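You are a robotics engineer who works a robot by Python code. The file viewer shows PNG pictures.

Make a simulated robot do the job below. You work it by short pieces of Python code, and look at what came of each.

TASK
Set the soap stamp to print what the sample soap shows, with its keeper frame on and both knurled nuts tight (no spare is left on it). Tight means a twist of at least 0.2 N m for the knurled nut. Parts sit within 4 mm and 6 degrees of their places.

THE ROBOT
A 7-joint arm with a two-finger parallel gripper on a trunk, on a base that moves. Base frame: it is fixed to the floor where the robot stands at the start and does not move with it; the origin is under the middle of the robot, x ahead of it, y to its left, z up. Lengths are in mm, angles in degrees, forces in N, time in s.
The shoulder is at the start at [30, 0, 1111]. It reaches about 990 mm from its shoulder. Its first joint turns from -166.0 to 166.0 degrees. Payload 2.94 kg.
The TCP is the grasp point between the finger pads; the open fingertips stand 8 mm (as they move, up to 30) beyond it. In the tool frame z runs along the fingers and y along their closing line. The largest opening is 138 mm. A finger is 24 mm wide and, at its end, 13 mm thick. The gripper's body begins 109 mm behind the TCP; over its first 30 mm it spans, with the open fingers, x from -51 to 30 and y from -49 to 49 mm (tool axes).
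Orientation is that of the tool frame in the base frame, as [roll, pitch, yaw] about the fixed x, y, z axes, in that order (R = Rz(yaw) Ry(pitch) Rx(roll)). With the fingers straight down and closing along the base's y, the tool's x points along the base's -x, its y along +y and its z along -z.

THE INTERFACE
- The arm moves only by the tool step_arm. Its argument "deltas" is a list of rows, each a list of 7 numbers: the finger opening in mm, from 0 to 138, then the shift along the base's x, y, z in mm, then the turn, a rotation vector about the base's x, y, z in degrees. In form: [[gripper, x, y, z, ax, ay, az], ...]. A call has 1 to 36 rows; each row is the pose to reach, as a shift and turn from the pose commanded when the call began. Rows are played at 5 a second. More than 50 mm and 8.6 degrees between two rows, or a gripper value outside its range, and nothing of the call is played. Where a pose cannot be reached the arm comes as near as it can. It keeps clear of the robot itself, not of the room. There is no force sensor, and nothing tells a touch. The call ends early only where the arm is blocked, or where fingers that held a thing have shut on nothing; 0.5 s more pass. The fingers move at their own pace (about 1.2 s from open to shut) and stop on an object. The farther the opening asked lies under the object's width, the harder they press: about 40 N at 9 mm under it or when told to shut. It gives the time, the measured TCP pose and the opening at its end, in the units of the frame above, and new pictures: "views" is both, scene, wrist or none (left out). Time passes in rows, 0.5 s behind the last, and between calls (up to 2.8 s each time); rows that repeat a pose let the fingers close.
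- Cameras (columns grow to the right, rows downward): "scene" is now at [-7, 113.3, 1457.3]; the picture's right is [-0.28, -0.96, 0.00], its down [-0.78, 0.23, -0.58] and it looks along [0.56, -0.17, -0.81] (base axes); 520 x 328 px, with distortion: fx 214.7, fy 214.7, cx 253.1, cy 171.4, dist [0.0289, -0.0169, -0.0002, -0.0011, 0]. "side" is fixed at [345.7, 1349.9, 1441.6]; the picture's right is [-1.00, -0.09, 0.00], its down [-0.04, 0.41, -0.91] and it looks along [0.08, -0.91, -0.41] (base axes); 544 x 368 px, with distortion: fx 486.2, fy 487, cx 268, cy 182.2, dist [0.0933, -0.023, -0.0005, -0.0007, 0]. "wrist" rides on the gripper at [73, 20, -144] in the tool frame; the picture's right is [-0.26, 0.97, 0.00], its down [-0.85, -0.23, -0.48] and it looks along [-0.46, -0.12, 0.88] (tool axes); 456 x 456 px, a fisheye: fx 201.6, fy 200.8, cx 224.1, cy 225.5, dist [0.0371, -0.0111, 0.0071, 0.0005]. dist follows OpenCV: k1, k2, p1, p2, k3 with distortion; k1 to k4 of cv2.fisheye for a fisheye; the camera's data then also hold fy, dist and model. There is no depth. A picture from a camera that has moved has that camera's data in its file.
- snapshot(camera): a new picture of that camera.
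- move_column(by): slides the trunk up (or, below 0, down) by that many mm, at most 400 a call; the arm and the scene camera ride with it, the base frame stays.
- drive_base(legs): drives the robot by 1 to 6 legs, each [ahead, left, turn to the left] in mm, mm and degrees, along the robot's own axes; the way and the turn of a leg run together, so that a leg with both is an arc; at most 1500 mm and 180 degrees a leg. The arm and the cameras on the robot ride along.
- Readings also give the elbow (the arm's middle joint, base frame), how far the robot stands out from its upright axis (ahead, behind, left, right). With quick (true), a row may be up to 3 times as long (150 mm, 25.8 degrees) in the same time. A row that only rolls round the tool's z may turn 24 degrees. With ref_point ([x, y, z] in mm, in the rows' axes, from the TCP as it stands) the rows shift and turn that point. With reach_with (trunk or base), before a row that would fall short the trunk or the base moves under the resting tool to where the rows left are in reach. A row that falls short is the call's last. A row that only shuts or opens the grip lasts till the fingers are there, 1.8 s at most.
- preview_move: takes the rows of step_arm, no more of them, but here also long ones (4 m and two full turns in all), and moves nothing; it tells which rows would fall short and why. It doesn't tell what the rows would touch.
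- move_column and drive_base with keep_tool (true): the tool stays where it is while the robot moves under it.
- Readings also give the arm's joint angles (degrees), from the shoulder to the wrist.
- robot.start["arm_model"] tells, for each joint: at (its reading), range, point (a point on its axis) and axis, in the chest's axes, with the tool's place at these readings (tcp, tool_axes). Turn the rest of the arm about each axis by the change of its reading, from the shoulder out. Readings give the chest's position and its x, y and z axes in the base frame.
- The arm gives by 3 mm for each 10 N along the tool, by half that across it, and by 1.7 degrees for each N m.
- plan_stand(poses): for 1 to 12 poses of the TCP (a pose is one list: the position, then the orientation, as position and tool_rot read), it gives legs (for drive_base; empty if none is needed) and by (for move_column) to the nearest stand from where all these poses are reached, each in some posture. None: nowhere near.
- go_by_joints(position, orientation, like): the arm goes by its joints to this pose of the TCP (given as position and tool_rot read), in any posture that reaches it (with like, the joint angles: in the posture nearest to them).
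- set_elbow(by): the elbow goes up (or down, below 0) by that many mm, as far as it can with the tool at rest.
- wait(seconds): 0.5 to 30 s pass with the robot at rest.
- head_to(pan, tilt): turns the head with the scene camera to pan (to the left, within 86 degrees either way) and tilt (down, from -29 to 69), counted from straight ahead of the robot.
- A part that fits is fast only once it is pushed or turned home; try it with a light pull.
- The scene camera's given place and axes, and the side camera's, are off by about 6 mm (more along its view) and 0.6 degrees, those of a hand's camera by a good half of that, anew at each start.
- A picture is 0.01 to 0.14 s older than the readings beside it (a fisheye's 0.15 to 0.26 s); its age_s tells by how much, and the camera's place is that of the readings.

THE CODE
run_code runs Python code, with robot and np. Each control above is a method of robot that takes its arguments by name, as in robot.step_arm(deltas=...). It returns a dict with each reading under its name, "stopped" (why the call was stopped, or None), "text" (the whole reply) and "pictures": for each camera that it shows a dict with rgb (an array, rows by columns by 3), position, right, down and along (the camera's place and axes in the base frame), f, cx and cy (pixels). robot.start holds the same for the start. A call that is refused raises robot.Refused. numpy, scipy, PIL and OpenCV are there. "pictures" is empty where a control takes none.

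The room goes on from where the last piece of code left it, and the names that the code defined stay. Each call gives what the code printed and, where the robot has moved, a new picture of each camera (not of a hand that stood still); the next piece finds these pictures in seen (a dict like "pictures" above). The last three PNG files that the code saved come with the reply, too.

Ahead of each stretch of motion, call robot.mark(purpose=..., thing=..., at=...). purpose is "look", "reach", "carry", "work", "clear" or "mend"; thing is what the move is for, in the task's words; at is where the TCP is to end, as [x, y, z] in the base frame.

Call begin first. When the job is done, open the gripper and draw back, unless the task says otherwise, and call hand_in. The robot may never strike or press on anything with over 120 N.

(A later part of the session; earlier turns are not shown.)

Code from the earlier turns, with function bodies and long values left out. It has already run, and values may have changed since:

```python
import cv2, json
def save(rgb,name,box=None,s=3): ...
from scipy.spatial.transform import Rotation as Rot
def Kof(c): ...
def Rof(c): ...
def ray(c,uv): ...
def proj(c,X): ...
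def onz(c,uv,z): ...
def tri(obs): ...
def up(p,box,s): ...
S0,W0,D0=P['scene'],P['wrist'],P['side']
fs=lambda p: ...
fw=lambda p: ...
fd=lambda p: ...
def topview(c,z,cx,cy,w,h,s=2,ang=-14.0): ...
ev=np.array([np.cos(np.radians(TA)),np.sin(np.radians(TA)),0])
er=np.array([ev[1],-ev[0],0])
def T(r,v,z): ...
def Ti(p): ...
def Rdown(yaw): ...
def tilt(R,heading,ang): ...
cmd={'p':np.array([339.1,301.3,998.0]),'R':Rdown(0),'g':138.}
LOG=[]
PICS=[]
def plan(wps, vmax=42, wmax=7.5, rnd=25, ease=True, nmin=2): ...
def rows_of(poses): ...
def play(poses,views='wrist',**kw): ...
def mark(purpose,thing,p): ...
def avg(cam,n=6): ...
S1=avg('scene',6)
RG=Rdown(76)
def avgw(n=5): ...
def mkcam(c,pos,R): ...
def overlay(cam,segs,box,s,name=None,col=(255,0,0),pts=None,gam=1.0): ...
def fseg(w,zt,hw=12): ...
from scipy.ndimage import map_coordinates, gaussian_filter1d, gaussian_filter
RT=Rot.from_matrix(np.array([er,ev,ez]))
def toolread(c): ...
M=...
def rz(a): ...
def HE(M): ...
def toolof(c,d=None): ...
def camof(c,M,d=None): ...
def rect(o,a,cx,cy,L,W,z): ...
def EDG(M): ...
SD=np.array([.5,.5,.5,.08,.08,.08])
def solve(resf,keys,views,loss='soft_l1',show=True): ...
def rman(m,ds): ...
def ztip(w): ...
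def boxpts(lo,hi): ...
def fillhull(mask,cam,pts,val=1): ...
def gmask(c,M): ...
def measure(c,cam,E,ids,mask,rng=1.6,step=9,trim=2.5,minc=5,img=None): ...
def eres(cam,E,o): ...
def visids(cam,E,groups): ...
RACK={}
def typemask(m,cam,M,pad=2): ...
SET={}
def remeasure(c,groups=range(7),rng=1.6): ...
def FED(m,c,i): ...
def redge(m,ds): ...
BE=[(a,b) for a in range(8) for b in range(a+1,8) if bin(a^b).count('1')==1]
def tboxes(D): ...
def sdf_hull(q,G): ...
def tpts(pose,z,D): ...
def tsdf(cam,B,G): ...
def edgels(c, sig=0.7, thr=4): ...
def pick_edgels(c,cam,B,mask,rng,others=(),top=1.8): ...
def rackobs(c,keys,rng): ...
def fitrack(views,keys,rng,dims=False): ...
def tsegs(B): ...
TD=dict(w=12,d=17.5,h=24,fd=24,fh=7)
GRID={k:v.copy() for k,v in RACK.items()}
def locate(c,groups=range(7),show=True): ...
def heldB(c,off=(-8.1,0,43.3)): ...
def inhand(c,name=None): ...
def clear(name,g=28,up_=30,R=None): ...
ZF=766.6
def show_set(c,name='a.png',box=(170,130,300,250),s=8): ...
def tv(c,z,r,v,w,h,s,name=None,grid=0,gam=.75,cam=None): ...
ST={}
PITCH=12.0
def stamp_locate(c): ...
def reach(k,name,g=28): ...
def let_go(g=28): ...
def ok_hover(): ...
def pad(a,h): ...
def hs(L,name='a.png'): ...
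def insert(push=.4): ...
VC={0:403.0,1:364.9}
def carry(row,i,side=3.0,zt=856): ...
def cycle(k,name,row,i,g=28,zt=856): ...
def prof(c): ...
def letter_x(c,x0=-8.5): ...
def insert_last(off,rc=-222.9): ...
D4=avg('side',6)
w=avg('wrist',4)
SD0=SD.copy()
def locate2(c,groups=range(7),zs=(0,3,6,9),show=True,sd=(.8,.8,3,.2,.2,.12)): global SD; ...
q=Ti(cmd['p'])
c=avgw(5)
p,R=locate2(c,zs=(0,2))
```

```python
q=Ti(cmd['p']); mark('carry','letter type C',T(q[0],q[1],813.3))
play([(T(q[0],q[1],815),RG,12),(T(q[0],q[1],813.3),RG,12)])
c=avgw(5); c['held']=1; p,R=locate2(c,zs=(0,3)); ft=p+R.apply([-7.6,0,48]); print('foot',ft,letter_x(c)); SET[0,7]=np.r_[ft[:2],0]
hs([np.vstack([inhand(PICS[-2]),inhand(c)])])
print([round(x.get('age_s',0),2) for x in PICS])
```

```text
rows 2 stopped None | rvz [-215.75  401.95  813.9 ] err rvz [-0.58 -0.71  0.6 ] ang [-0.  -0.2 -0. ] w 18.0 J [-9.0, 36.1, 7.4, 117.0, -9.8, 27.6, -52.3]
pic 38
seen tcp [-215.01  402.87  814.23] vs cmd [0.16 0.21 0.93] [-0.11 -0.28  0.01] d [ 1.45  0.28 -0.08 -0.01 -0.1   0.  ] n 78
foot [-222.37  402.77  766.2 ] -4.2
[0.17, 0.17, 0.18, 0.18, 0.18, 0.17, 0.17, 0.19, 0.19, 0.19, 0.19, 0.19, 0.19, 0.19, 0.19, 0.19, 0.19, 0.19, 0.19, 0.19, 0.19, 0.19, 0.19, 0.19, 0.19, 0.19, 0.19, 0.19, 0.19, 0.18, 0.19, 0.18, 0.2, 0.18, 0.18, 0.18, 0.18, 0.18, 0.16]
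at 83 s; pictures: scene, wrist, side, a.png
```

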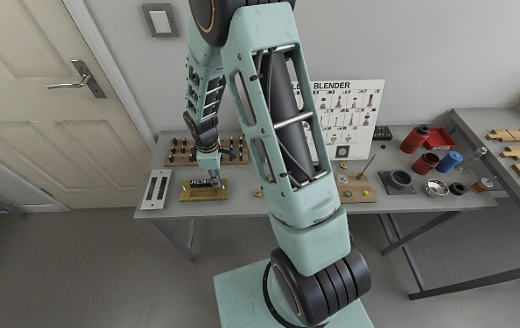

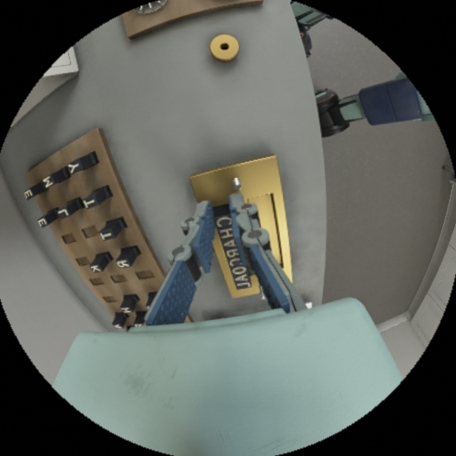

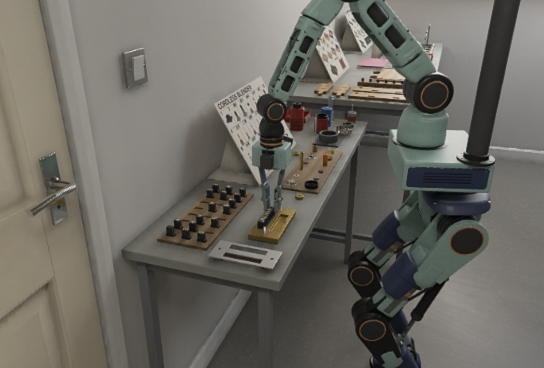

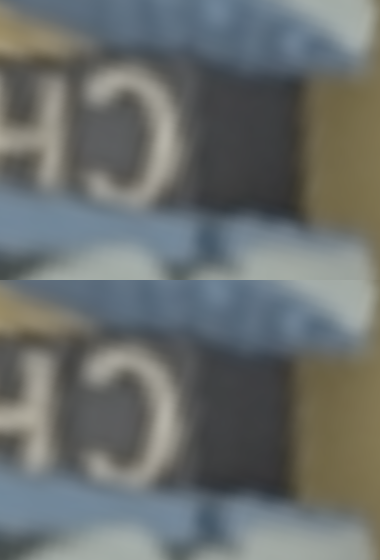

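```python
VC[1]=364.75; GOFF=9.0; R0=-307.4
def edge_est(c):
    e=prof(c)
    if ST['k']==(0,0): return e
    l=letter_x(c,ST['off']-.5)+13.1; print('edge',round(e,2),'by letter',round(l,2))
    return (e+l)/2 if abs(e-l)<.45 else (e if (abs(e-l)<1.2 and ST['i']<7) else l)
def insert(push=.4):
    offi=-7.8+(ST['e']-8.9)*1.18-(ST['zg']-810.9)*.385; off=.8*offi+.2*ST['off']; ST['off2']=off
    q=Ti(cmd['p']); er_=.7*(ST['hov'][0][0]-q[0])+.3*(-.5)+.17
    rf=R0+PITCH*ST['i']-off-er_-push; v=q[1]+.9*ST['dv']; z=ST['seat']; R=cmd['R']
    print('offset',round(offi,2),round(ST['off'],2),'slide',round(q[0]-rf,2))
    play([(T(q[0],v,q[2]-1.2),R,12),(T(q[0]-.3,v,z+5.5),R,12),(T(max(rf+1.5,q[0]-1.2),v,z+1.6),R,12),(T(rf,v,z+.6),R,12),(T(rf,v,z-1),R,12)])
    c=avgw(5); c['held']=1; p,Rr=locate2(c,zs=(0,5)); ft=p+Rr.apply([off,0,48+ST['zg']-810.9])
    print('foot',ft,'nominal r',round(R0+PITCH*ST['i'],1),'edge',round(prof(c),2)); SET[ST['row'],ST['i']]=np.array([ft[0],ft[1],0]); ST['ft']=ft
    return np.vstack([inhand(PICS[-2]),inhand(c)])
def ok_hover():
    w=LOG[-1][1]['width']; ST['e']=edge_est(PICS[-1]); offi=-7.8+(ST['e']-8.9)*1.18-(ST['zg']-810.9)*.385
    good=LOG[-1][1]['stopped'] is None and 17<w<19 and abs(ST['dv'])<2 and abs(offi-ST['off'])<1.6
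    if not good: print('HOLD',w,ST['dv'],offi,ST['off'])
    return good
cycle((1,0),'E',1,0,zt=858)
```

```text
rows 4 stopped None | rvz [-214.88  401.75  844.4 ] err rvz [ 0.29 -0.91  1.1 ] ang [ 0.  -0.2  0.1] w 28.1 J [-8.0, 32.0, 8.6, 117.4, -9.0, 31.4, -53.1]
pic 39
seen tcp [-214.66  402.15  842.89] vs cmd [ 0.51 -0.5  -0.41] [-0.13 -0.25  0.04] d [ 0.68  0.25 -1.15 -0.03 -0.02 -0.01] n 64
rows 12 stopped None | rvz [-398.49  576.01  810.  ] err rvz [ 0.26 -1.29 -0.4 ] ang [ 0.  -0.  -0.1] w 28.1 J [-17.9, 68.2, 9.0, 49.5, -9.5, 62.8, -50.4]
pic 40
seen tcp [-398.19  575.6   810.47] vs cmd [ 0.55 -1.69  0.07] [ 0.22 -0.06  0.09] d [ 1.09 -0.59 -0.24  0.28 -0.01  0.14] n 96
offset by grid -9.25 2.09
rows 15 stopped None | rvz [-295.2   364.31  826.  ] err rvz [-0.45 -0.24  1.03] ang [ 0.1 -0.  -0.1] w 18.5 J [-20.1, 35.7, 7.8, 114.5, -9.1, 30.2, -41.6]
pic 41
seen tcp [-294.31  364.56  825.72] vs cmd [0.44 0.01 0.75] [ 0.15 -0.08  0.03] d [ 0.18  0.23 -0.2   0.08 -0.08  0.1 ] n 98
foot [-303.49  364.68  777.7 ] dv 0.07 bottom edge 7.8
edge 7.8 by letter 7.45
offset -9.14 -9.25 slide 4.22
rows 5 stopped None | rvz [-300.    365.38  813.7 ] err rvz [-1.03  0.76  0.53] ang [ 0.1  0.1 -0.1] w 18.5 J [-20.9, 37.6, 7.5, 113.8, -9.4, 29.0, -40.9]
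pic 42
seen tcp [-298.83  364.12  813.82] vs cmd [ 0.14 -0.49  0.65] [ 0.13 -0.09  0.03] d [ 0.8  -0.83 -0.3   0.12 -0.11  0.11] n 99
foot [-307.92  364.23  766.24] nominal r -307.4 edge 7.9
at 92 s; pictures: scene, wrist, side, a.png, b.png
```

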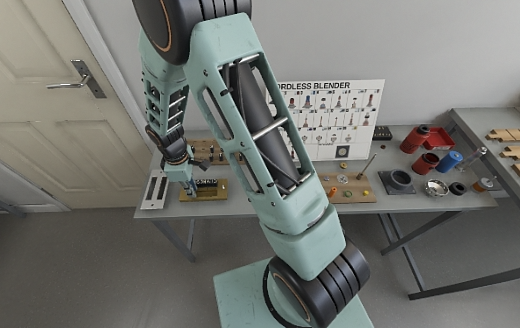

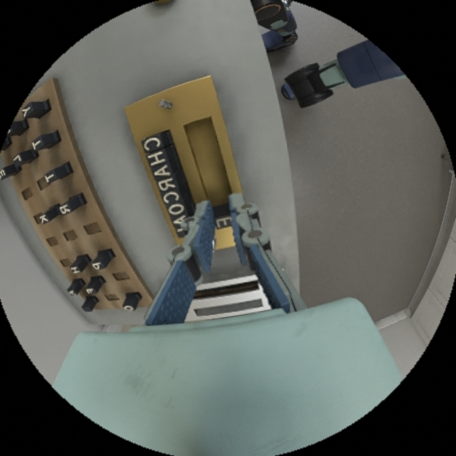

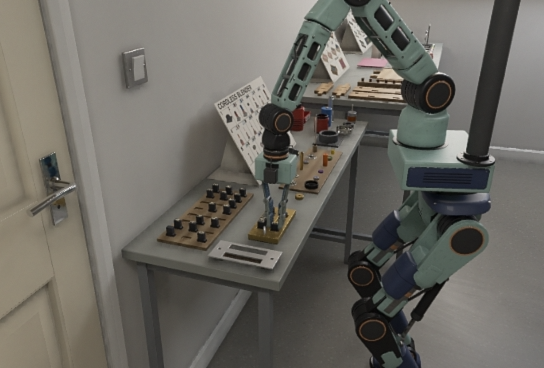

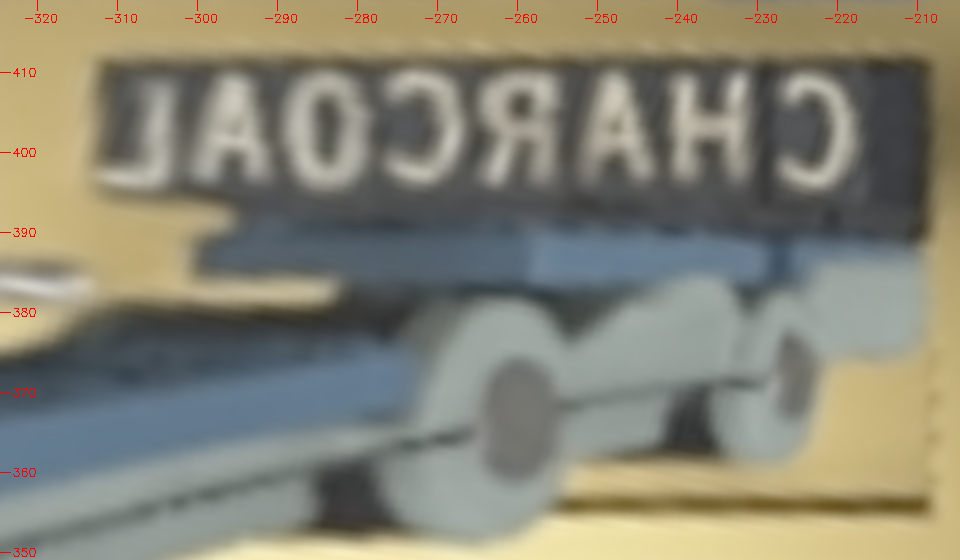

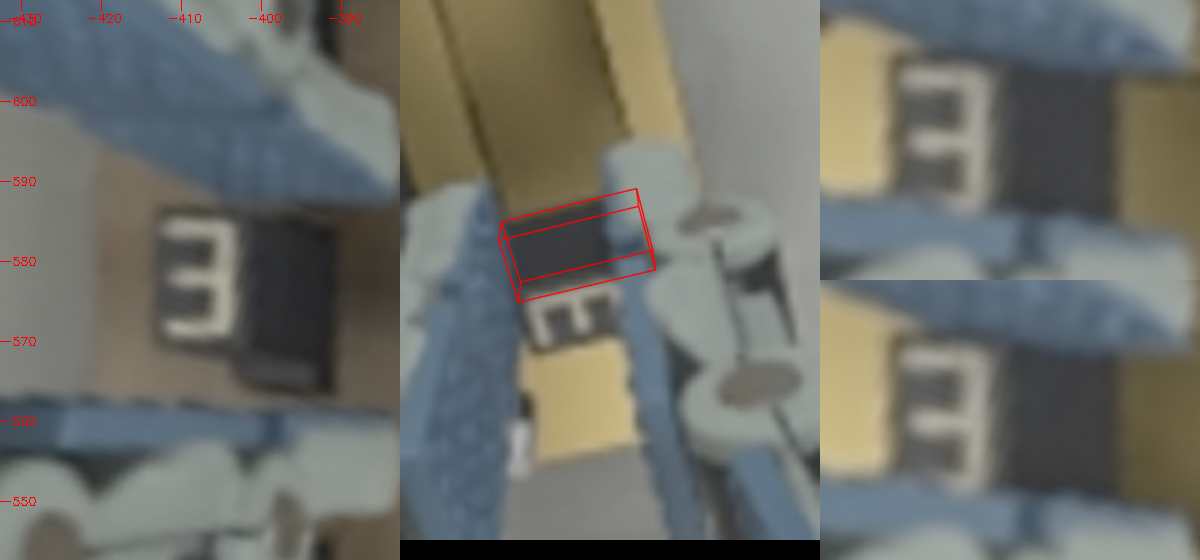

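```python
def basecam(c): return mkcam(c,RT.apply(c['position']),RT*Rot.from_matrix(Rof(c)))
c=PICS[2]; print('poster BL',onz(camof(c,M),[(237,35)],762), 'stand corner',onz(camof(c,M),[(88,92)],760))
print('scene BL',onz(basecam(S1),[up((949,264),(130,125),7)],762),'stamp corner by scene',onz(basecam(S1),[up((683,379),(130,125),7)],775))
print('TL',tri([(basecam(S1),(266,82.5)),(basecam(D0),fd((472,215)))]))
p,R=toolof(W0)
B=p+R.apply(boxpts((62,0,-178),(97,45,-135)))
a=overlay(basecam(D0),[(B[i],B[j]) for i,j in BE]+[(p,p+[0,0,200])],(285,80,375,150),8)
b=overlay(basecam(S0),[(B[i],B[j]) for i,j in BE]+[(p,p+[0,0,200])],(50,110,150,210),6)
hs([a,b])
```

```text
poster BL [[-27.27 508.69 762.  ]] stand corner [[-25.17 701.58 760.  ]]
scene BL [[-34.37 508.77 762.  ]] stamp corner by scene [[-186.81  425.66  775.  ]]
TL (array([ -32.5,  654.1, 1033.4]), [[-0.0, -1.7], [0.9, 1.5]])
at 92 s; pictures: a.png
```

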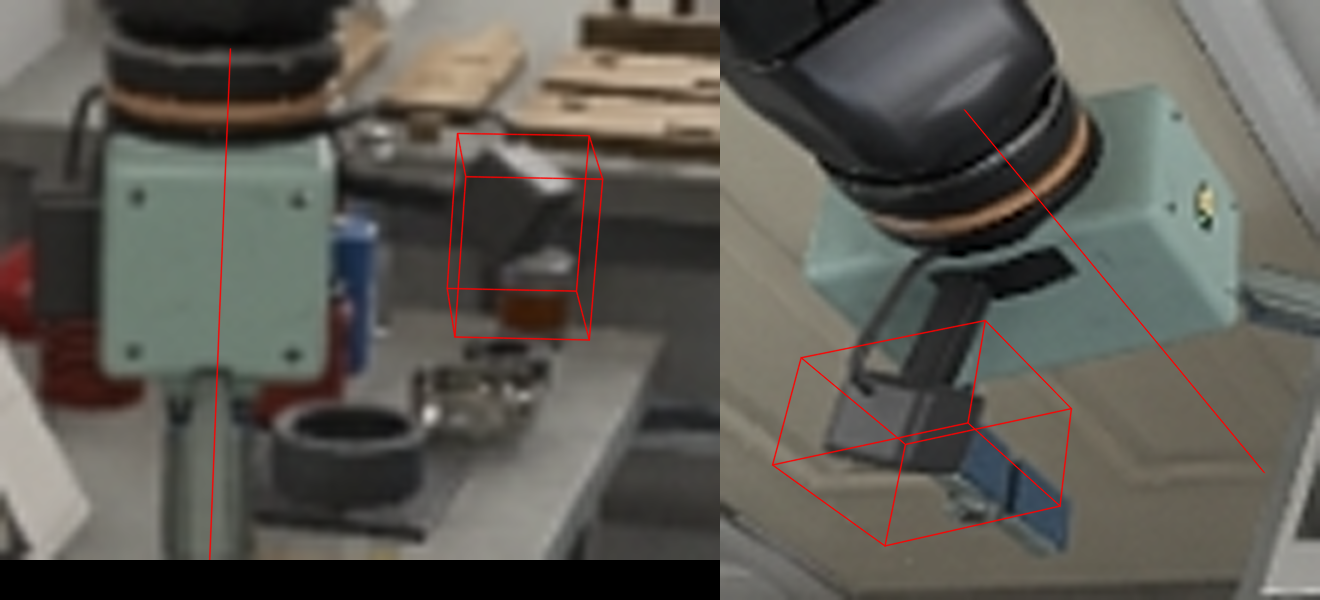

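```python
R0=-307.6
cycle((0,6),'E',1,1,g=24.5,zt=858)
```

```text
rows 4 stopped None | rvz [-299.25  364.02  842.7 ] err rvz [-0.28 -0.6  -0.47] ang [ 0.1  0.1 -0.1] w 24.1 J [-20.0, 33.7, 8.5, 114.0, -8.7, 32.8, -41.6]
pic 43
seen tcp [-299.23  364.12  843.05] vs cmd [-0.26 -0.49 -0.12] [ 0.14 -0.02  0.04] d [-0.11  0.19 -0.3   0.09 -0.09  0.09] n 103
rows 14 stopped None | rvz [-158.73  621.77  811.1 ] err rvz [-0.44  0.86  0.7 ] ang [ 0.   0.1 -0.1] w 28.2 J [5.0, 57.0, 9.1, 73.0, -9.8, 50.8, -69.8]
pic 44
seen tcp [-158.71  621.67  811.75] vs cmd [-0.41  0.76  1.35] [0.05 0.04 0.08] d [ 0.9   0.26  0.77  0.06 -0.    0.13] n 67
offset by grid -8.29 -0.36
rows 16 stopped None | rvz [-283.17  364.83  826.6 ] err rvz [0.74 0.28 0.35] ang [-0.2  0.1  0. ] w 17.9 J [-18.4, 35.1, 8.4, 115.7, -9.4, 30.0, -42.6]
pic 45
seen tcp [-283.67  364.65  827.04] vs cmd [0.24 0.1  0.79] [-0.1  -0.05  0.01] d [ 0.4  -0.05  1.11  0.15 -0.08  0.01] n 102
foot [-291.92  364.57  779.03] dv 0.18 bottom edge 8.7
edge 8.7 by letter 9.01
offset -8.18 -8.29 slide 4.08
rows 5 stopped None | rvz [-288.17  365.85  815.2 ] err rvz [-0.18  1.14  0.75] ang [-0.2  0.1  0. ] w 17.9 J [-19.1, 36.8, 8.0, 115.0, -9.7, 29.0, -41.9]
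pic 46
seen tcp [-287.6   364.96  816.14] vs cmd [0.39 0.25 1.7 ] [-0.12 -0.14  0.03] d [ 1.15 -1.05  0.72  0.12 -0.16  0.04] n 104
foot [-295.68  364.85  767.28] nominal r -295.6 edge 8.8
at 102 s; pictures: scene, wrist, side, a.png, b.png
```

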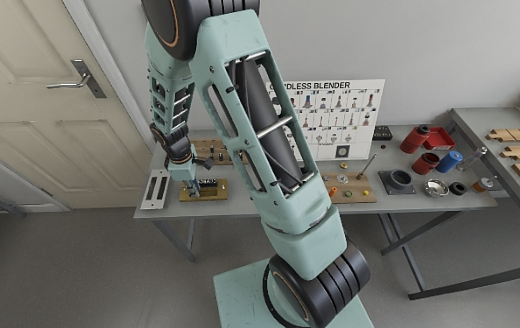

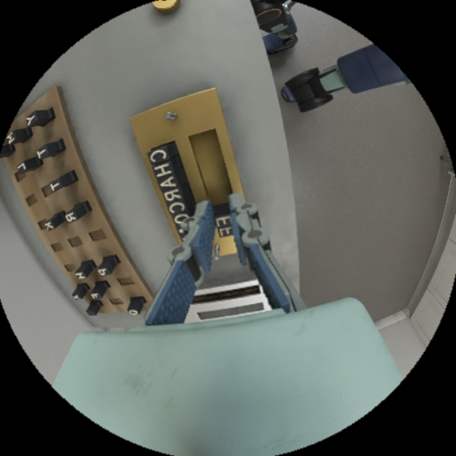

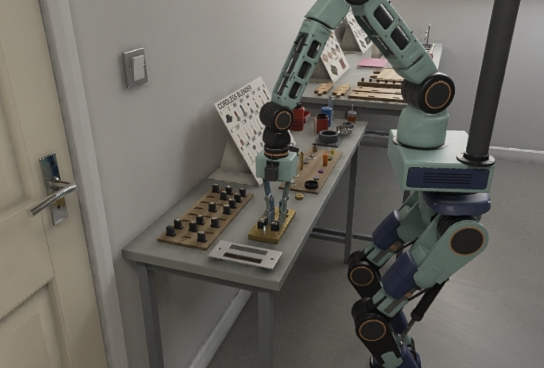

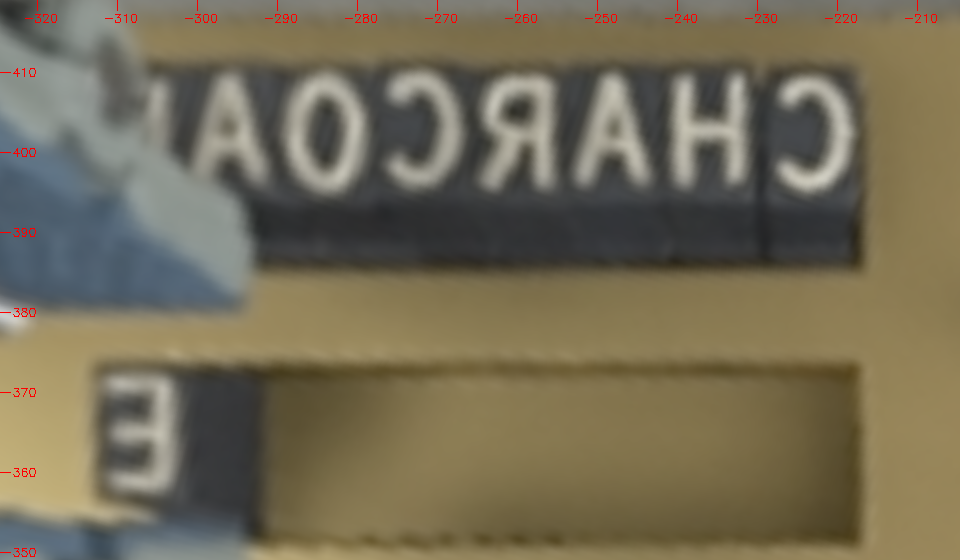

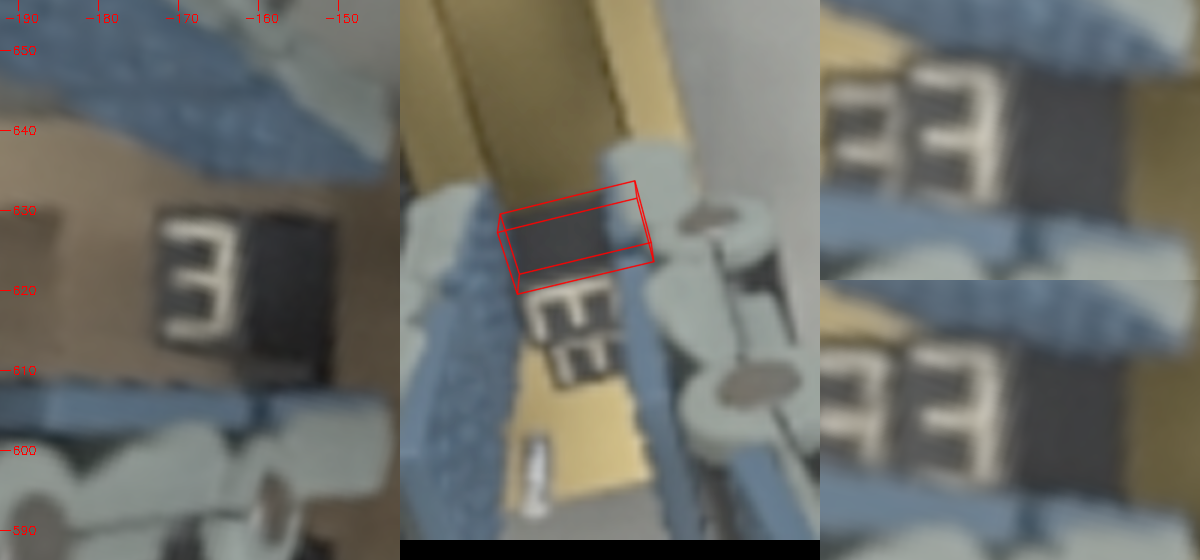

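```python
cycle((2,4),'R',1,2,g=24.5,zt=858)
```

```text
rows 4 stopped None | rvz [-288.77  366.22  844.7 ] err rvz [-0.79  1.5   0.25] ang [-0.1  0.1  0. ] w 23.9 J [-18.2, 32.9, 9.1, 115.1, -9.0, 32.7, -42.5]
pic 47
seen tcp [-288.54  365.66  842.53] vs cmd [-0.56  0.95 -1.92] [-0.14 -0.09  0.01] d [ 0.1  -1.22 -3.1   0.02 -0.1  -0.04] n 100
rows 10 stopped None | rvz [-239.82  529.92  810.6 ] err rvz [-0.62  0.22  0.2 ] ang [-0.2  0.1  0. ] w 27.9 J [-4.6, 49.3, 9.0, 89.2, -10.1, 42.5, -57.9]
pic 48
seen tcp [-240.14  530.2   811.24] vs cmd [-0.93  0.49  0.84] [-0.17  0.02 -0.01] d [-0.37  0.13 -0.01  0.06  0.05  0.05] n 104
offset by grid -7.77 -0.09
rows 13 stopped None | rvz [-273.71  364.51  824.6 ] err rvz [-1.28 -0.04 -1.14] ang [-0.2  0.1  0. ] w 17.8 J [-17.7, 34.8, 7.9, 117.0, -9.2, 28.9, -43.6]
pic 49
seen tcp [-273.49  364.31  825.31] vs cmd [-1.06 -0.24 -0.42] [-0.13 -0.1   0.01] d [ 0.72 -0.01  0.26  0.14 -0.19  0.01] n 96
foot [-281.17  364.21  777.3 ] dv 0.54 bottom edge 8.4
edge 8.4 by letter 8.43
offset -8.5 -7.77 slide 2.49
rows 5 stopped None | rvz [-274.44  365.77  814.6 ] err rvz [0.48 0.73 0.66] ang [-0.2 -0.  -0. ] w 17.8 J [-18.1, 36.3, 7.6, 116.6, -9.5, 27.8, -43.2]
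pic 50
seen tcp [-274.59  364.73  815.12] vs cmd [ 0.33 -0.31  1.18] [-0.1  -0.11 -0.  ] d [ 1.11 -0.69  1.04  0.17 -0.07  0.02] n 93
foot [-282.85  364.64  766.77] nominal r -283.6 edge 8.4
at 111 s; pictures: scene, wrist, side, a.png, b.png
```

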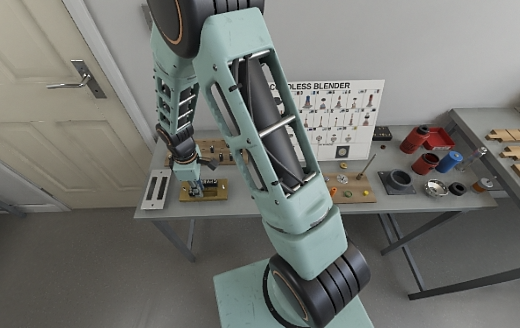

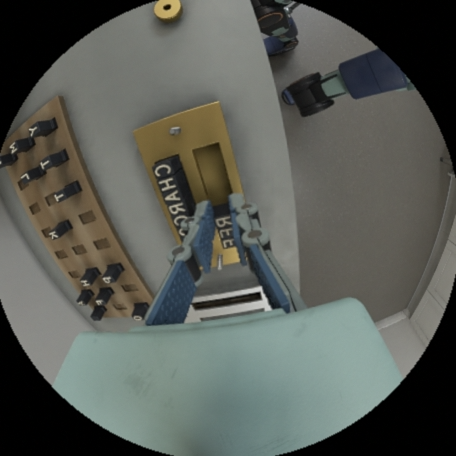

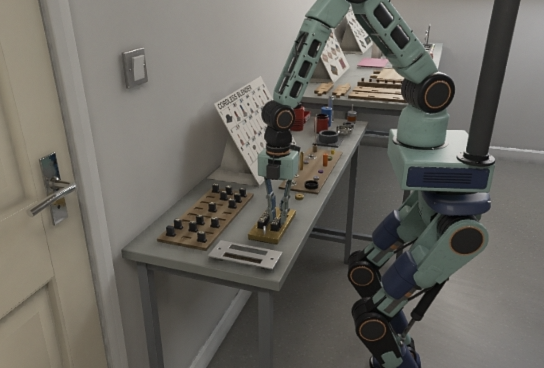

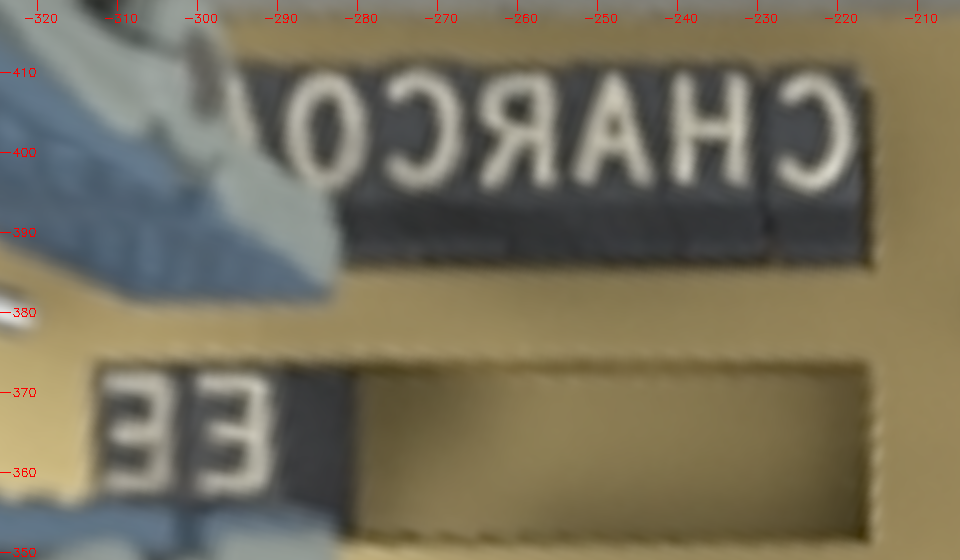

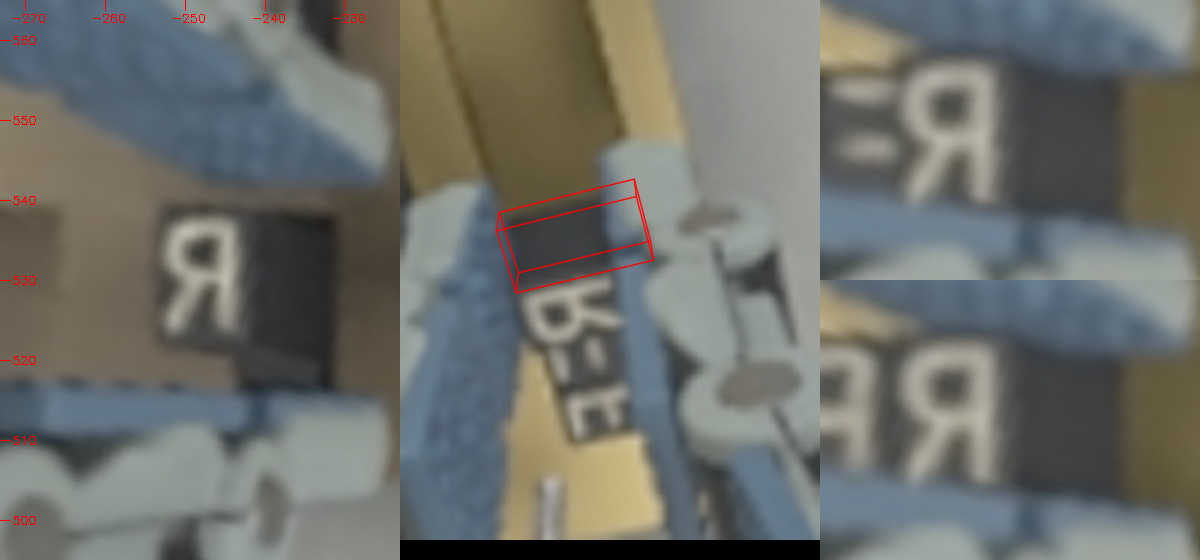

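```python
R0=-307.8
cycle((2,5),'T',1,3,g=24.5,zt=858)
```

```text
rows 4 stopped None | rvz [-275.31  365.55  846.4 ] err rvz [-0.39  0.51  2.46] ang [-0.1  0.1  0. ] w 24.0 J [-17.1, 32.1, 8.8, 116.9, -8.7, 31.7, -44.0]
pic 51
seen tcp [-274.45  364.93  844.18] vs cmd [ 0.47 -0.11  0.25] [-0.19 -0.13  0.02] d [ 0.77 -1.01 -2.25  0.03 -0.17 -0.03] n 100
rows 10 stopped None | rvz [-199.1   528.22  810.5 ] err rvz [ 0.11 -1.08  0.1 ] ang [-0.2  0.1  0. ] w 28.3 J [-0.7, 47.5, 8.7, 93.3, -9.9, 40.2, -61.8]
pic 52
seen tcp [-199.43  529.1   811.63] vs cmd [-0.21 -0.2   1.23] [-0.2   0.01  0.05] d [ 0.01  0.18  0.51  0.05 -0.01  0.03] n 84
offset by grid -8.49 0.6
rows 13 stopped None | rvz [-261.2   364.74  825.6 ] err rvz [-1.28  0.19 -0.53] ang [-0.2  0.1  0. ] w 18.0 J [-15.2, 34.0, 9.3, 118.5, -10.7, 28.5, -43.7]
pic 53
seen tcp [-260.87  364.55  826.96] vs cmd [-0.96  0.    0.83] [-0.14 -0.15  0.06] d [ 0.28  0.17  0.7   0.12 -0.09  0.06] n 88
foot [-269.23  364.43  778.94] dv 0.32 bottom edge 7.7
edge 7.7 by letter 6.61
offset -9.5 -8.49 slide 2.34
rows 5 stopped None | rvz [-263.28  364.84  814.  ] err rvz [-1.03  0.   -0.33] ang [-0.2 -0.  -0. ] w 18.0 J [-15.9, 35.8, 8.8, 118.2, -11.1, 27.0, -43.0]
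pic 54
seen tcp [-262.8   364.15  815.58] vs cmd [-0.55 -0.69  1.24] [-0.12 -0.15  0.04] d [ 0.6  -0.59  1.14  0.08 -0.1   0.04] n 88
foot [-271.97  364.04  766.82] nominal r -271.8 edge 7.7
at 119 s; pictures: scene, wrist, side, a.png, b.png
```

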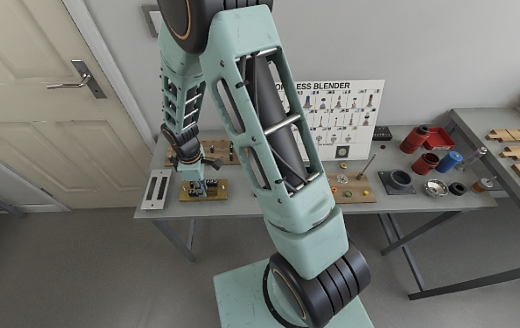

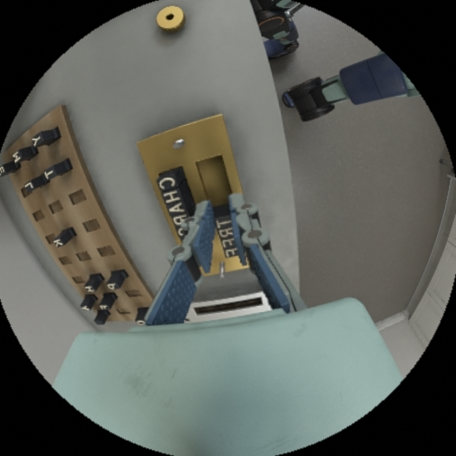

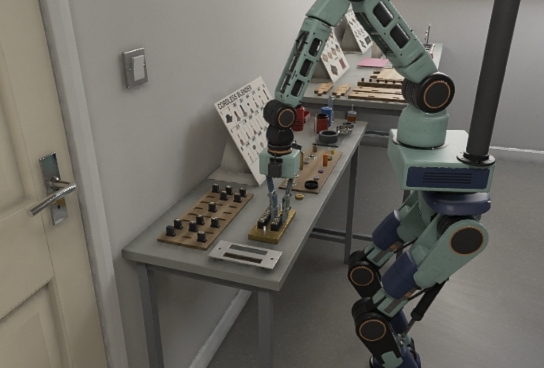

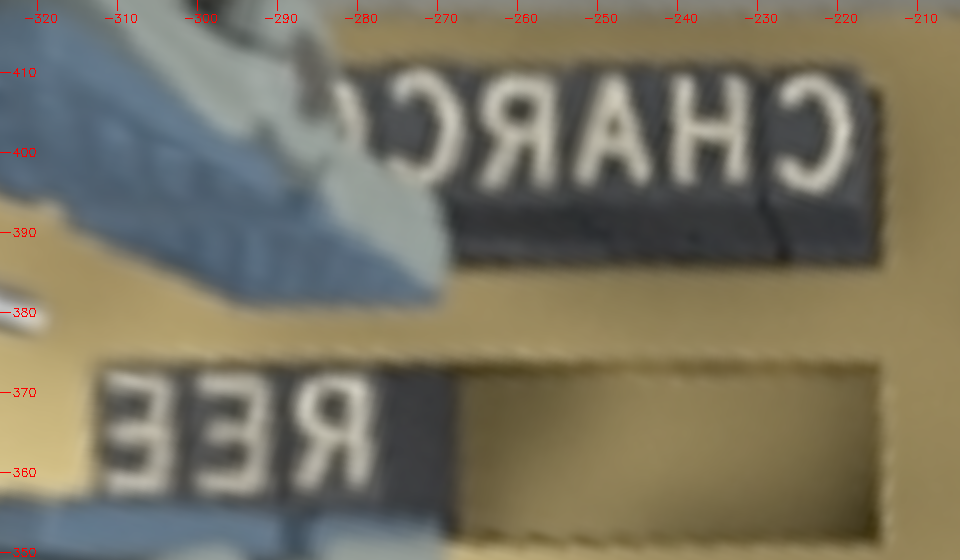

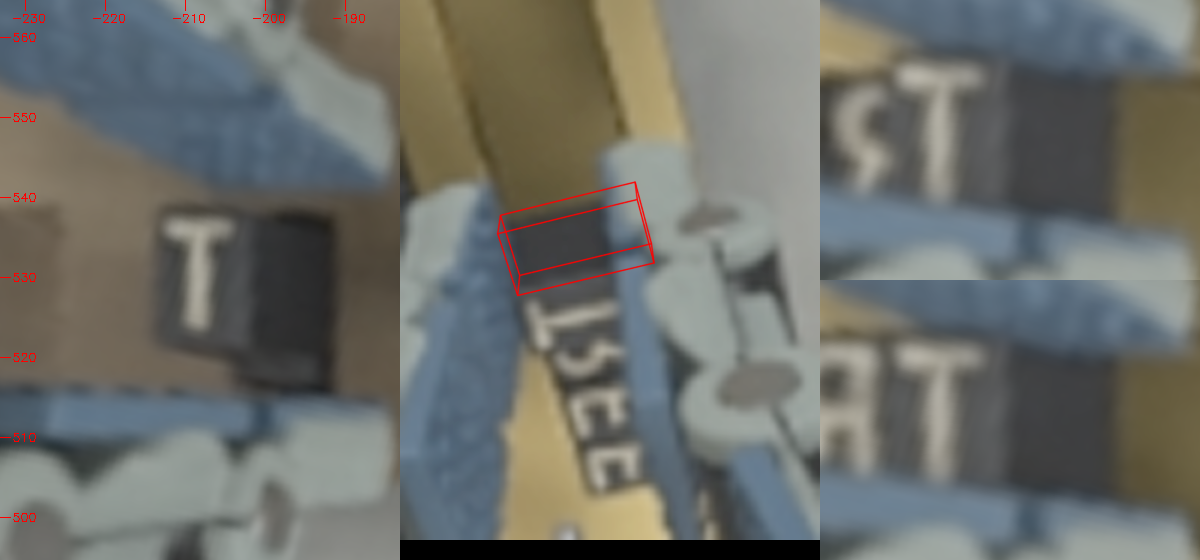

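```python
k=(0,0); tgt=T(GRID[k][0]+GOFF,GRID[k][1],810.4)
for ex in(0,4,8,14):
    print(ex,robot.preview_move(deltas=rows_of([(cmd['p']+[0,0,30],RG,28),(tgt+[0,0,46]+ex*ev,RG,28),(tgt+ex*ev,RG,28)]))['text'])
am=robot.start['arm_model']; pt=np.array(am['point']); print(np.linalg.norm(pt[3]-pt[1]),np.linalg.norm(pt[5]-pt[3]),np.linalg.norm(tgt+[0,0,272]-[30,-.5,1110.4]))
```

```text
0 every row is in reach
4 would fall short: row 3 (row 3: the arm is stretched; short by 12.0 mm and 0.0 degrees; the last pose is in reach with the trunk moved by -50.0 mm; with reach_with the robot looks for a place from which the rows are in reach)
8 would fall short: row 2, 3 (row 2: the arm is stretched; short by 5.0 mm and 0.0 degrees; no clear posture reaches the last pose from here; it does with the base 100.0 mm ahead and 0.0 to the left; it does with the tool turned by [-4.0, -15.0, 0.0] degrees about the base axes; with reach_with the robot looks for a place from which the rows are in reach)
14 would fall short: row 2, 3 (row 2: the arm is stretched; short by 11.0 mm and 0.0 degrees; no clear posture reaches the last pose from here; it does with the base 100.0 mm ahead and 0.0 to the left; it does with the tool turned by [8.0, -13.0, 0.0] degrees about the base axes; with reach_with the robot looks for a place from which the rows are in reach)
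361.58908999028165 351.5943543346508 712.355135987715
at 119 s; pictures: scene, wrist, side
```

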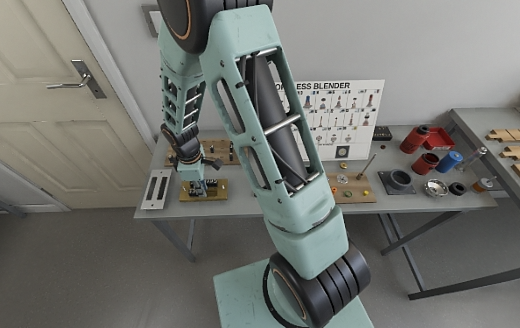

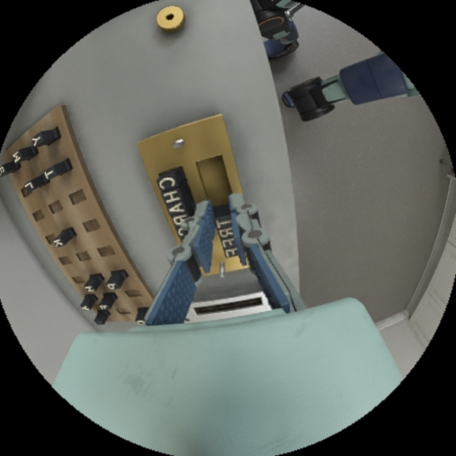

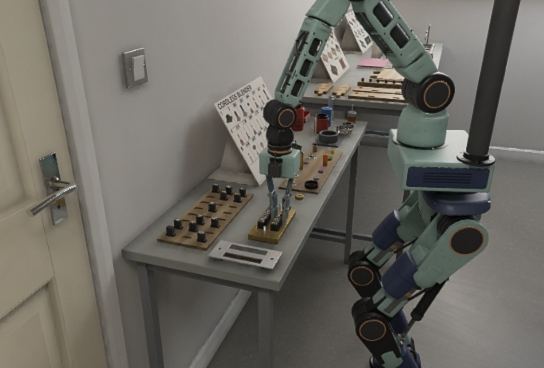

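```python
def Rlean(a): return Rot.from_rotvec(np.radians(a)*ev)*RG
def reachL(k,name,ln,m,zc,g=28):
    R=Rlean(ln); ST.update(k=k,name=name,R=R,ln=ln)
    tgt=T(GRID[k][0]-6+m,GRID[k][1]-.2,zc)-R.apply([-12,0,30])
    mark('reach',name,tgt)
    pl=plan([(tgt+[0,0,34],R,g),(tgt,R,g)],vmax=32,rnd=15)
    pl=[(p,Q,g) for p,Q,_ in pl[:-1]]+[(tgt+[0,0,2],R,g),pl[-1]]
    play(pl); c=avgw(4); p,Q=locate(c); ST['f']=Q.inv().apply(np.r_[GRID[k][:2],762.9]-p); print('foot in tool',ST['f'],'margin',(p+Q.apply([-12,0,30]))[0]-GRID[k][0]+6); ST['f'][1]=0
    return tv(c,792,*GRID[k][:2],50,70,8,None,10)
def prof2(c,x0):
    cam=mkcam(c,*HE(M)); xs=np.arange(x0-6,x0+6,.1); X,Y=np.meshgrid(xs,np.arange(-5.5,4,.25))
    q=proj(cam,np.stack([X,Y,np.full_like(X,19)],-1)).astype(np.float32)
    a=cv2.remap(c['flt'],q[...,0],q[...,1],cv2.INTER_CUBIC).mean(0); g=np.linalg.norm(gaussian_filter1d(a,4,axis=0,order=1),axis=1)
    k=np.abs(xs-x0)<3; return xs[k][np.argmax(g[k])]
def foot_by_image(c):
    u=(RT*ST['R']).inv().apply([1,0,0]); t,_=HE(M)
    def x19(s): e=ST['f']+(6+s)*u; return t[0]+(e[0]-t[0])*(19-t[2])/(e[2]-t[2])-.45
    e=prof2(c,x19(0)); s=(e-x19(0))/(x19(1)-x19(0)); return s,u
def carryL(row,i,side=3.2,zt=858):
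    RACK.pop(ST['k'],None); ST.update(row=row,i=i); R=ST['R']
    fin=T(R0+PITCH*i,VC[row],ZF)-R.apply(ST['f']); ST['seat']=fin[2]
    tgt=fin+T(.4+side,-.1,10.8); p0=cmd['p'].copy(); mark('carry',ST['name'],fin)
    a=p0+[0,0,45.5];b=tgt+2*er;b[2]=p0[2]+zt+1-810.4
    pl=plan([(a,R,12),(b,R,12),(tgt,R,12)],vmax=30,rnd=13)
    pl=[(p0,R,12)]+[(p,Q,12) for p,Q,g in pl[:-1]]+[(tgt+[0,0,2],R,12),(tgt,R,12)]
    play(pl); c=avgw(5); c['held']=1; p,Q=locate(c); s,u=foot_by_image(c); ST['s']=s; ST['f2']=ST['f']+.8*s*u
    ST['foot']=p+Q.apply(ST['f2']); print('foot',ST['foot'],'image shift',round(s,2))
    return overlay(camof(c,M),tsegs(tpts([*ST['foot'][:2],0],ST['foot'][2],TD))[:12],(195,170,265,260),6,None,gam=.7)
def insertL(push=.4):
    q=Ti(cmd['p']); rf=q[0]+R0+PITCH*ST['i']-ST['foot'][0]-push; v=q[1]+.9*(VC[ST['row']]-ST['foot'][1]); z=ST['seat']; R=cmd['R']
    print('slide',round(q[0]-rf,2))
    play([(T(q[0],v,q[2]-1.2),R,12),(T(q[0]-.3,v,z+5.5),R,12),(T(max(rf+1.2,q[0]-1.5),v,z+1.8),R,12),(T(rf,v,z+1),R,12),(T(rf,v,z-.8),R,12)])
    c=avgw(5); c['held']=1; p,Q=locate2(c,zs=(0,5)); ft=p+Q.apply(ST['f2'])
    print('foot',ft,'nominal r',round(R0+PITCH*ST['i'],1),'shift',round(foot_by_image(c)[0],2)); SET[ST['row'],ST['i']]=np.array([ft[0],ft[1],0])
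    return np.vstack([inhand(PICS[-2]),inhand(c)])
a=let_go(24.5); b=reachL((0,0),'blank spacer type',6,2.4,780.9); hs([a,b])
```

```text
rows 4 stopped None | rvz [-262.34  363.53  845.4 ] err rvz [-0.09 -1.31  1.07] ang [-0.1  0.1  0. ] w 24.1 J [-14.7, 31.5, 10.1, 118.4, -10.1, 31.0, -43.9]
pic 55
seen tcp [-262.37  364.33  842.66] vs cmd [-0.11 -0.51 -1.67] [-0.16 -0.12  0.03] d [ 0.51 -0.04 -3.2  -0.   -0.18  0.01] n 86
rows 13 stopped None | rvz [-394.91  622.86  809.2 ] err rvz [ 0.9  -0.63 -0.28] ang [-0.1  -0.2   0.01] w 27.8 J [-13.6, 75.2, 12.0, 35.9, -7.1, 66.5, -57.1]
pic 56
seen tcp [-395.36  623.05  808.99] vs cmd [ 0.45 -0.44 -0.49] [-0.06 -0.16  0.24] d [-0.09  0.01 -0.29  0.08  0.02  0.11] n 66
foot in tool [-7.17 -0.73 47.06] margin 2.9320904344674545
at 123 s; pictures: scene, wrist, side, a.png
```

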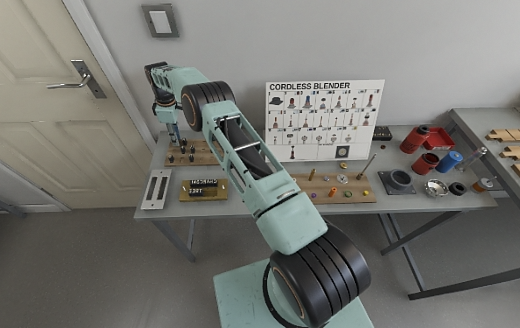

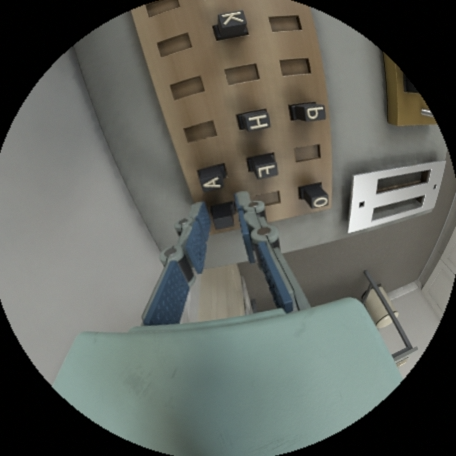

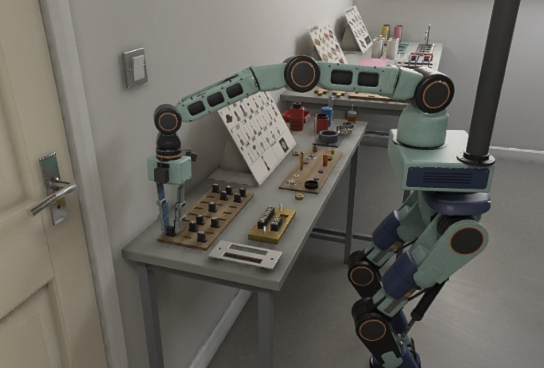

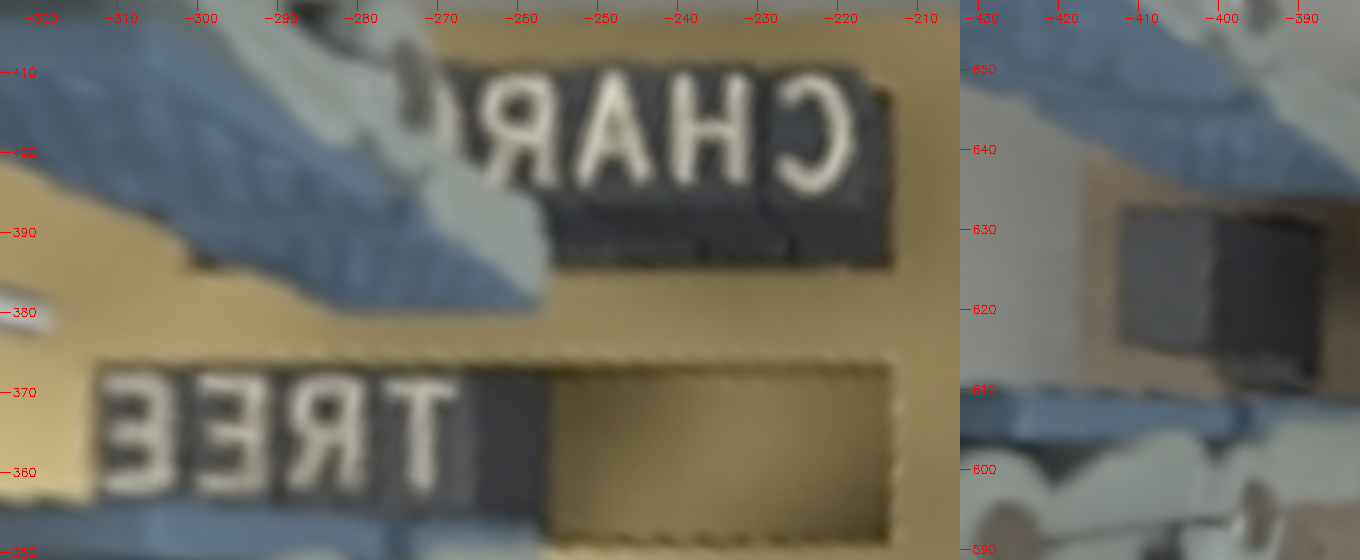

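```python
L=[carryL(1,4)]
if LOG[-1][1]['stopped'] is None and 17<LOG[-1][1]['width']<19 and abs(ST['s'])<1.5 and abs(ST['foot'][1]-VC[1])<2: L.append(insertL())
hs(L)
```

```text
rows 17 stopped None | rvz [-245.77  365.29  824.1 ] err rvz [-1.62  0.64  0.65] ang [-0.2  -0.1   0.12] w 18.0 J [-5.9, 32.6, 13.9, 123.5, -6.4, 21.8, -52.7]
pic 57
seen tcp [-244.63  364.02  824.88] vs cmd [-0.48 -0.63  1.42] [-0.11 -0.2   0.18] d [ 1.89 -0.68  0.44  0.05 -0.1  -0.02] n 71
foot [-255.63  363.9   778.78] image shift 1.1
slide 4.57
rows 5 stopped None | rvz [-249.02  363.86  811.8 ] err rvz [-0.31 -1.55 -0.05] ang [-0.1  -0.2   0.21] w 18.0 J [-6.9, 34.5, 13.2, 122.8, -6.9, 20.6, -52.0]
pic 58
seen tcp [-248.52  364.97  812.57] vs cmd [ 0.2  -0.45  0.71] [-0.19 -0.32  0.16] d [ 0.73  0.48 -0.32 -0.02 -0.17 -0.06] n 71
foot [-259.42  364.78  766.45] nominal r -259.8 shift 1.1
at 129 s; pictures: scene, wrist, side, a.png
```

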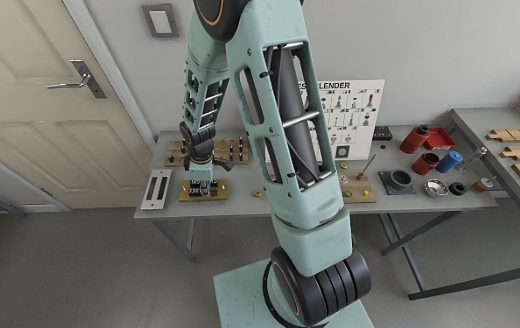

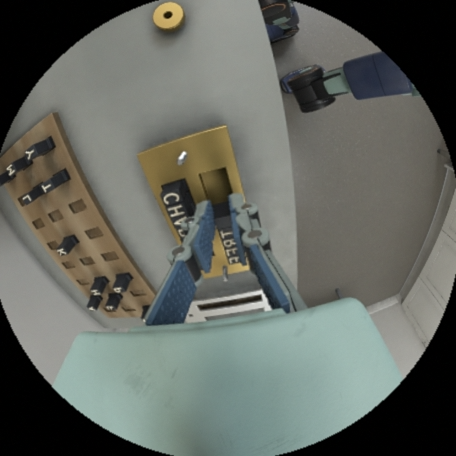

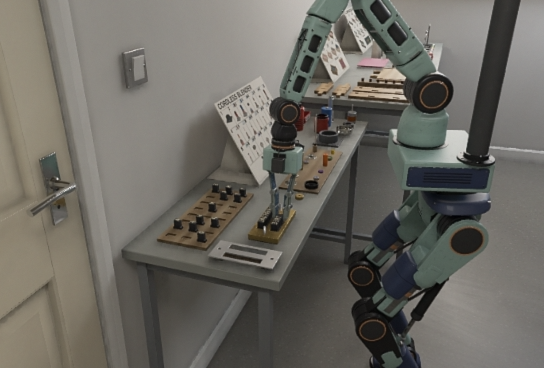

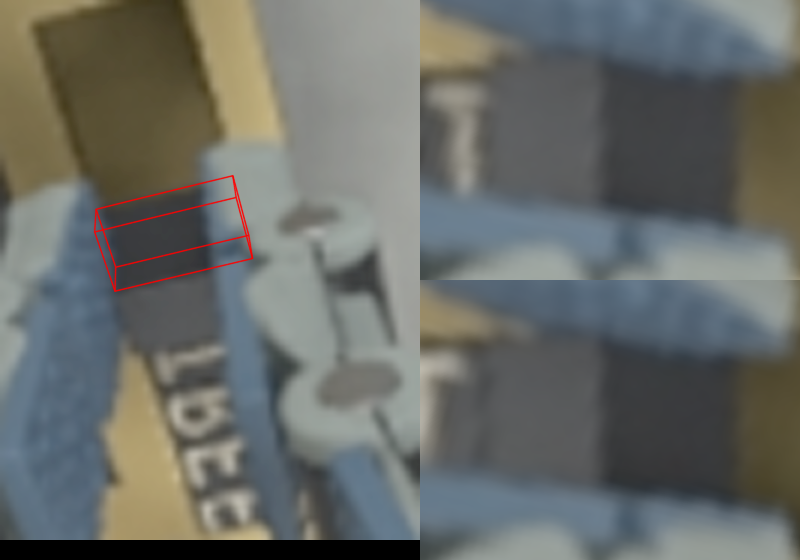

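```python
cycle((0,1),'A',1,5,g=24.5,zt=858)
```

```text
rows 4 stopped None | rvz [-249.02  366.75  841.4 ] err rvz [-0.3   1.33 -0.45] ang [ 0.  -0.1  0.1] w 24.1 J [-5.6, 30.4, 14.9, 122.9, -5.9, 24.6, -52.6]
pic 59
seen tcp [-248.57  364.93  841.93] vs cmd [ 0.15 -0.49  0.08] [-0.05 -0.18  0.14] d [ 1.29 -1.3  -0.1   0.04 -0.06  0.02] n 80
rows 13 stopped None | rvz [-358.05  622.99  809.3 ] err rvz [ 0.24  0.09 -1.1 ] ang [0.1 0.  0.1] w 28.0 J [-13.5, 72.7, 9.1, 40.5, -9.5, 67.1, -56.2]
pic 60
seen tcp [-357.88  622.27  809.04] vs cmd [ 0.41 -0.62 -1.36] [ 0.22 -0.04  0.15] d [ 0.07 -1.04 -1.04  0.12 -0.06  0.03] n 79
offset by grid -9.11 1.02
rows 17 stopped None | rvz [-236.24  364.27  822.8 ] err rvz [-0.95 -0.28 -0.74] ang [-0.2  0.1  0.1] w 18.1 J [-12.3, 33.1, 9.0, 121.6, -10.8, 26.2, -46.4]
pic 61
seen tcp [-235.89  365.27  824.02] vs cmd [-0.6   0.72  0.48] [-0.04  0.08  0.11] d [ 0.31  1.03  1.58  0.16 -0.03  0.01] n 68
foot [-245.07  365.22  776.03] dv -0.47 bottom edge 7.6
edge 7.6 by letter 6.79
offset -8.62 -9.11 slide 3.79
rows 5 stopped None | rvz [-238.72  365.09  813.5 ] err rvz [0.37 0.97 1.76] ang [-0.1  0.1  0.1] w 18.1 J [-13.2, 34.7, 8.5, 121.0, -11.2, 25.1, -45.7]
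pic 62
seen tcp [-239.01  364.31  812.59] vs cmd [0.08 0.19 0.85] [-0.1  -0.01  0.13] d [ 0.53 -0.03 -0.8   0.04 -0.12  0.09] n 69
foot [-247.71  364.21  766.45] nominal r -247.8 edge 7.5
at 139 s; pictures: scene, wrist, side, a.png, b.png
```

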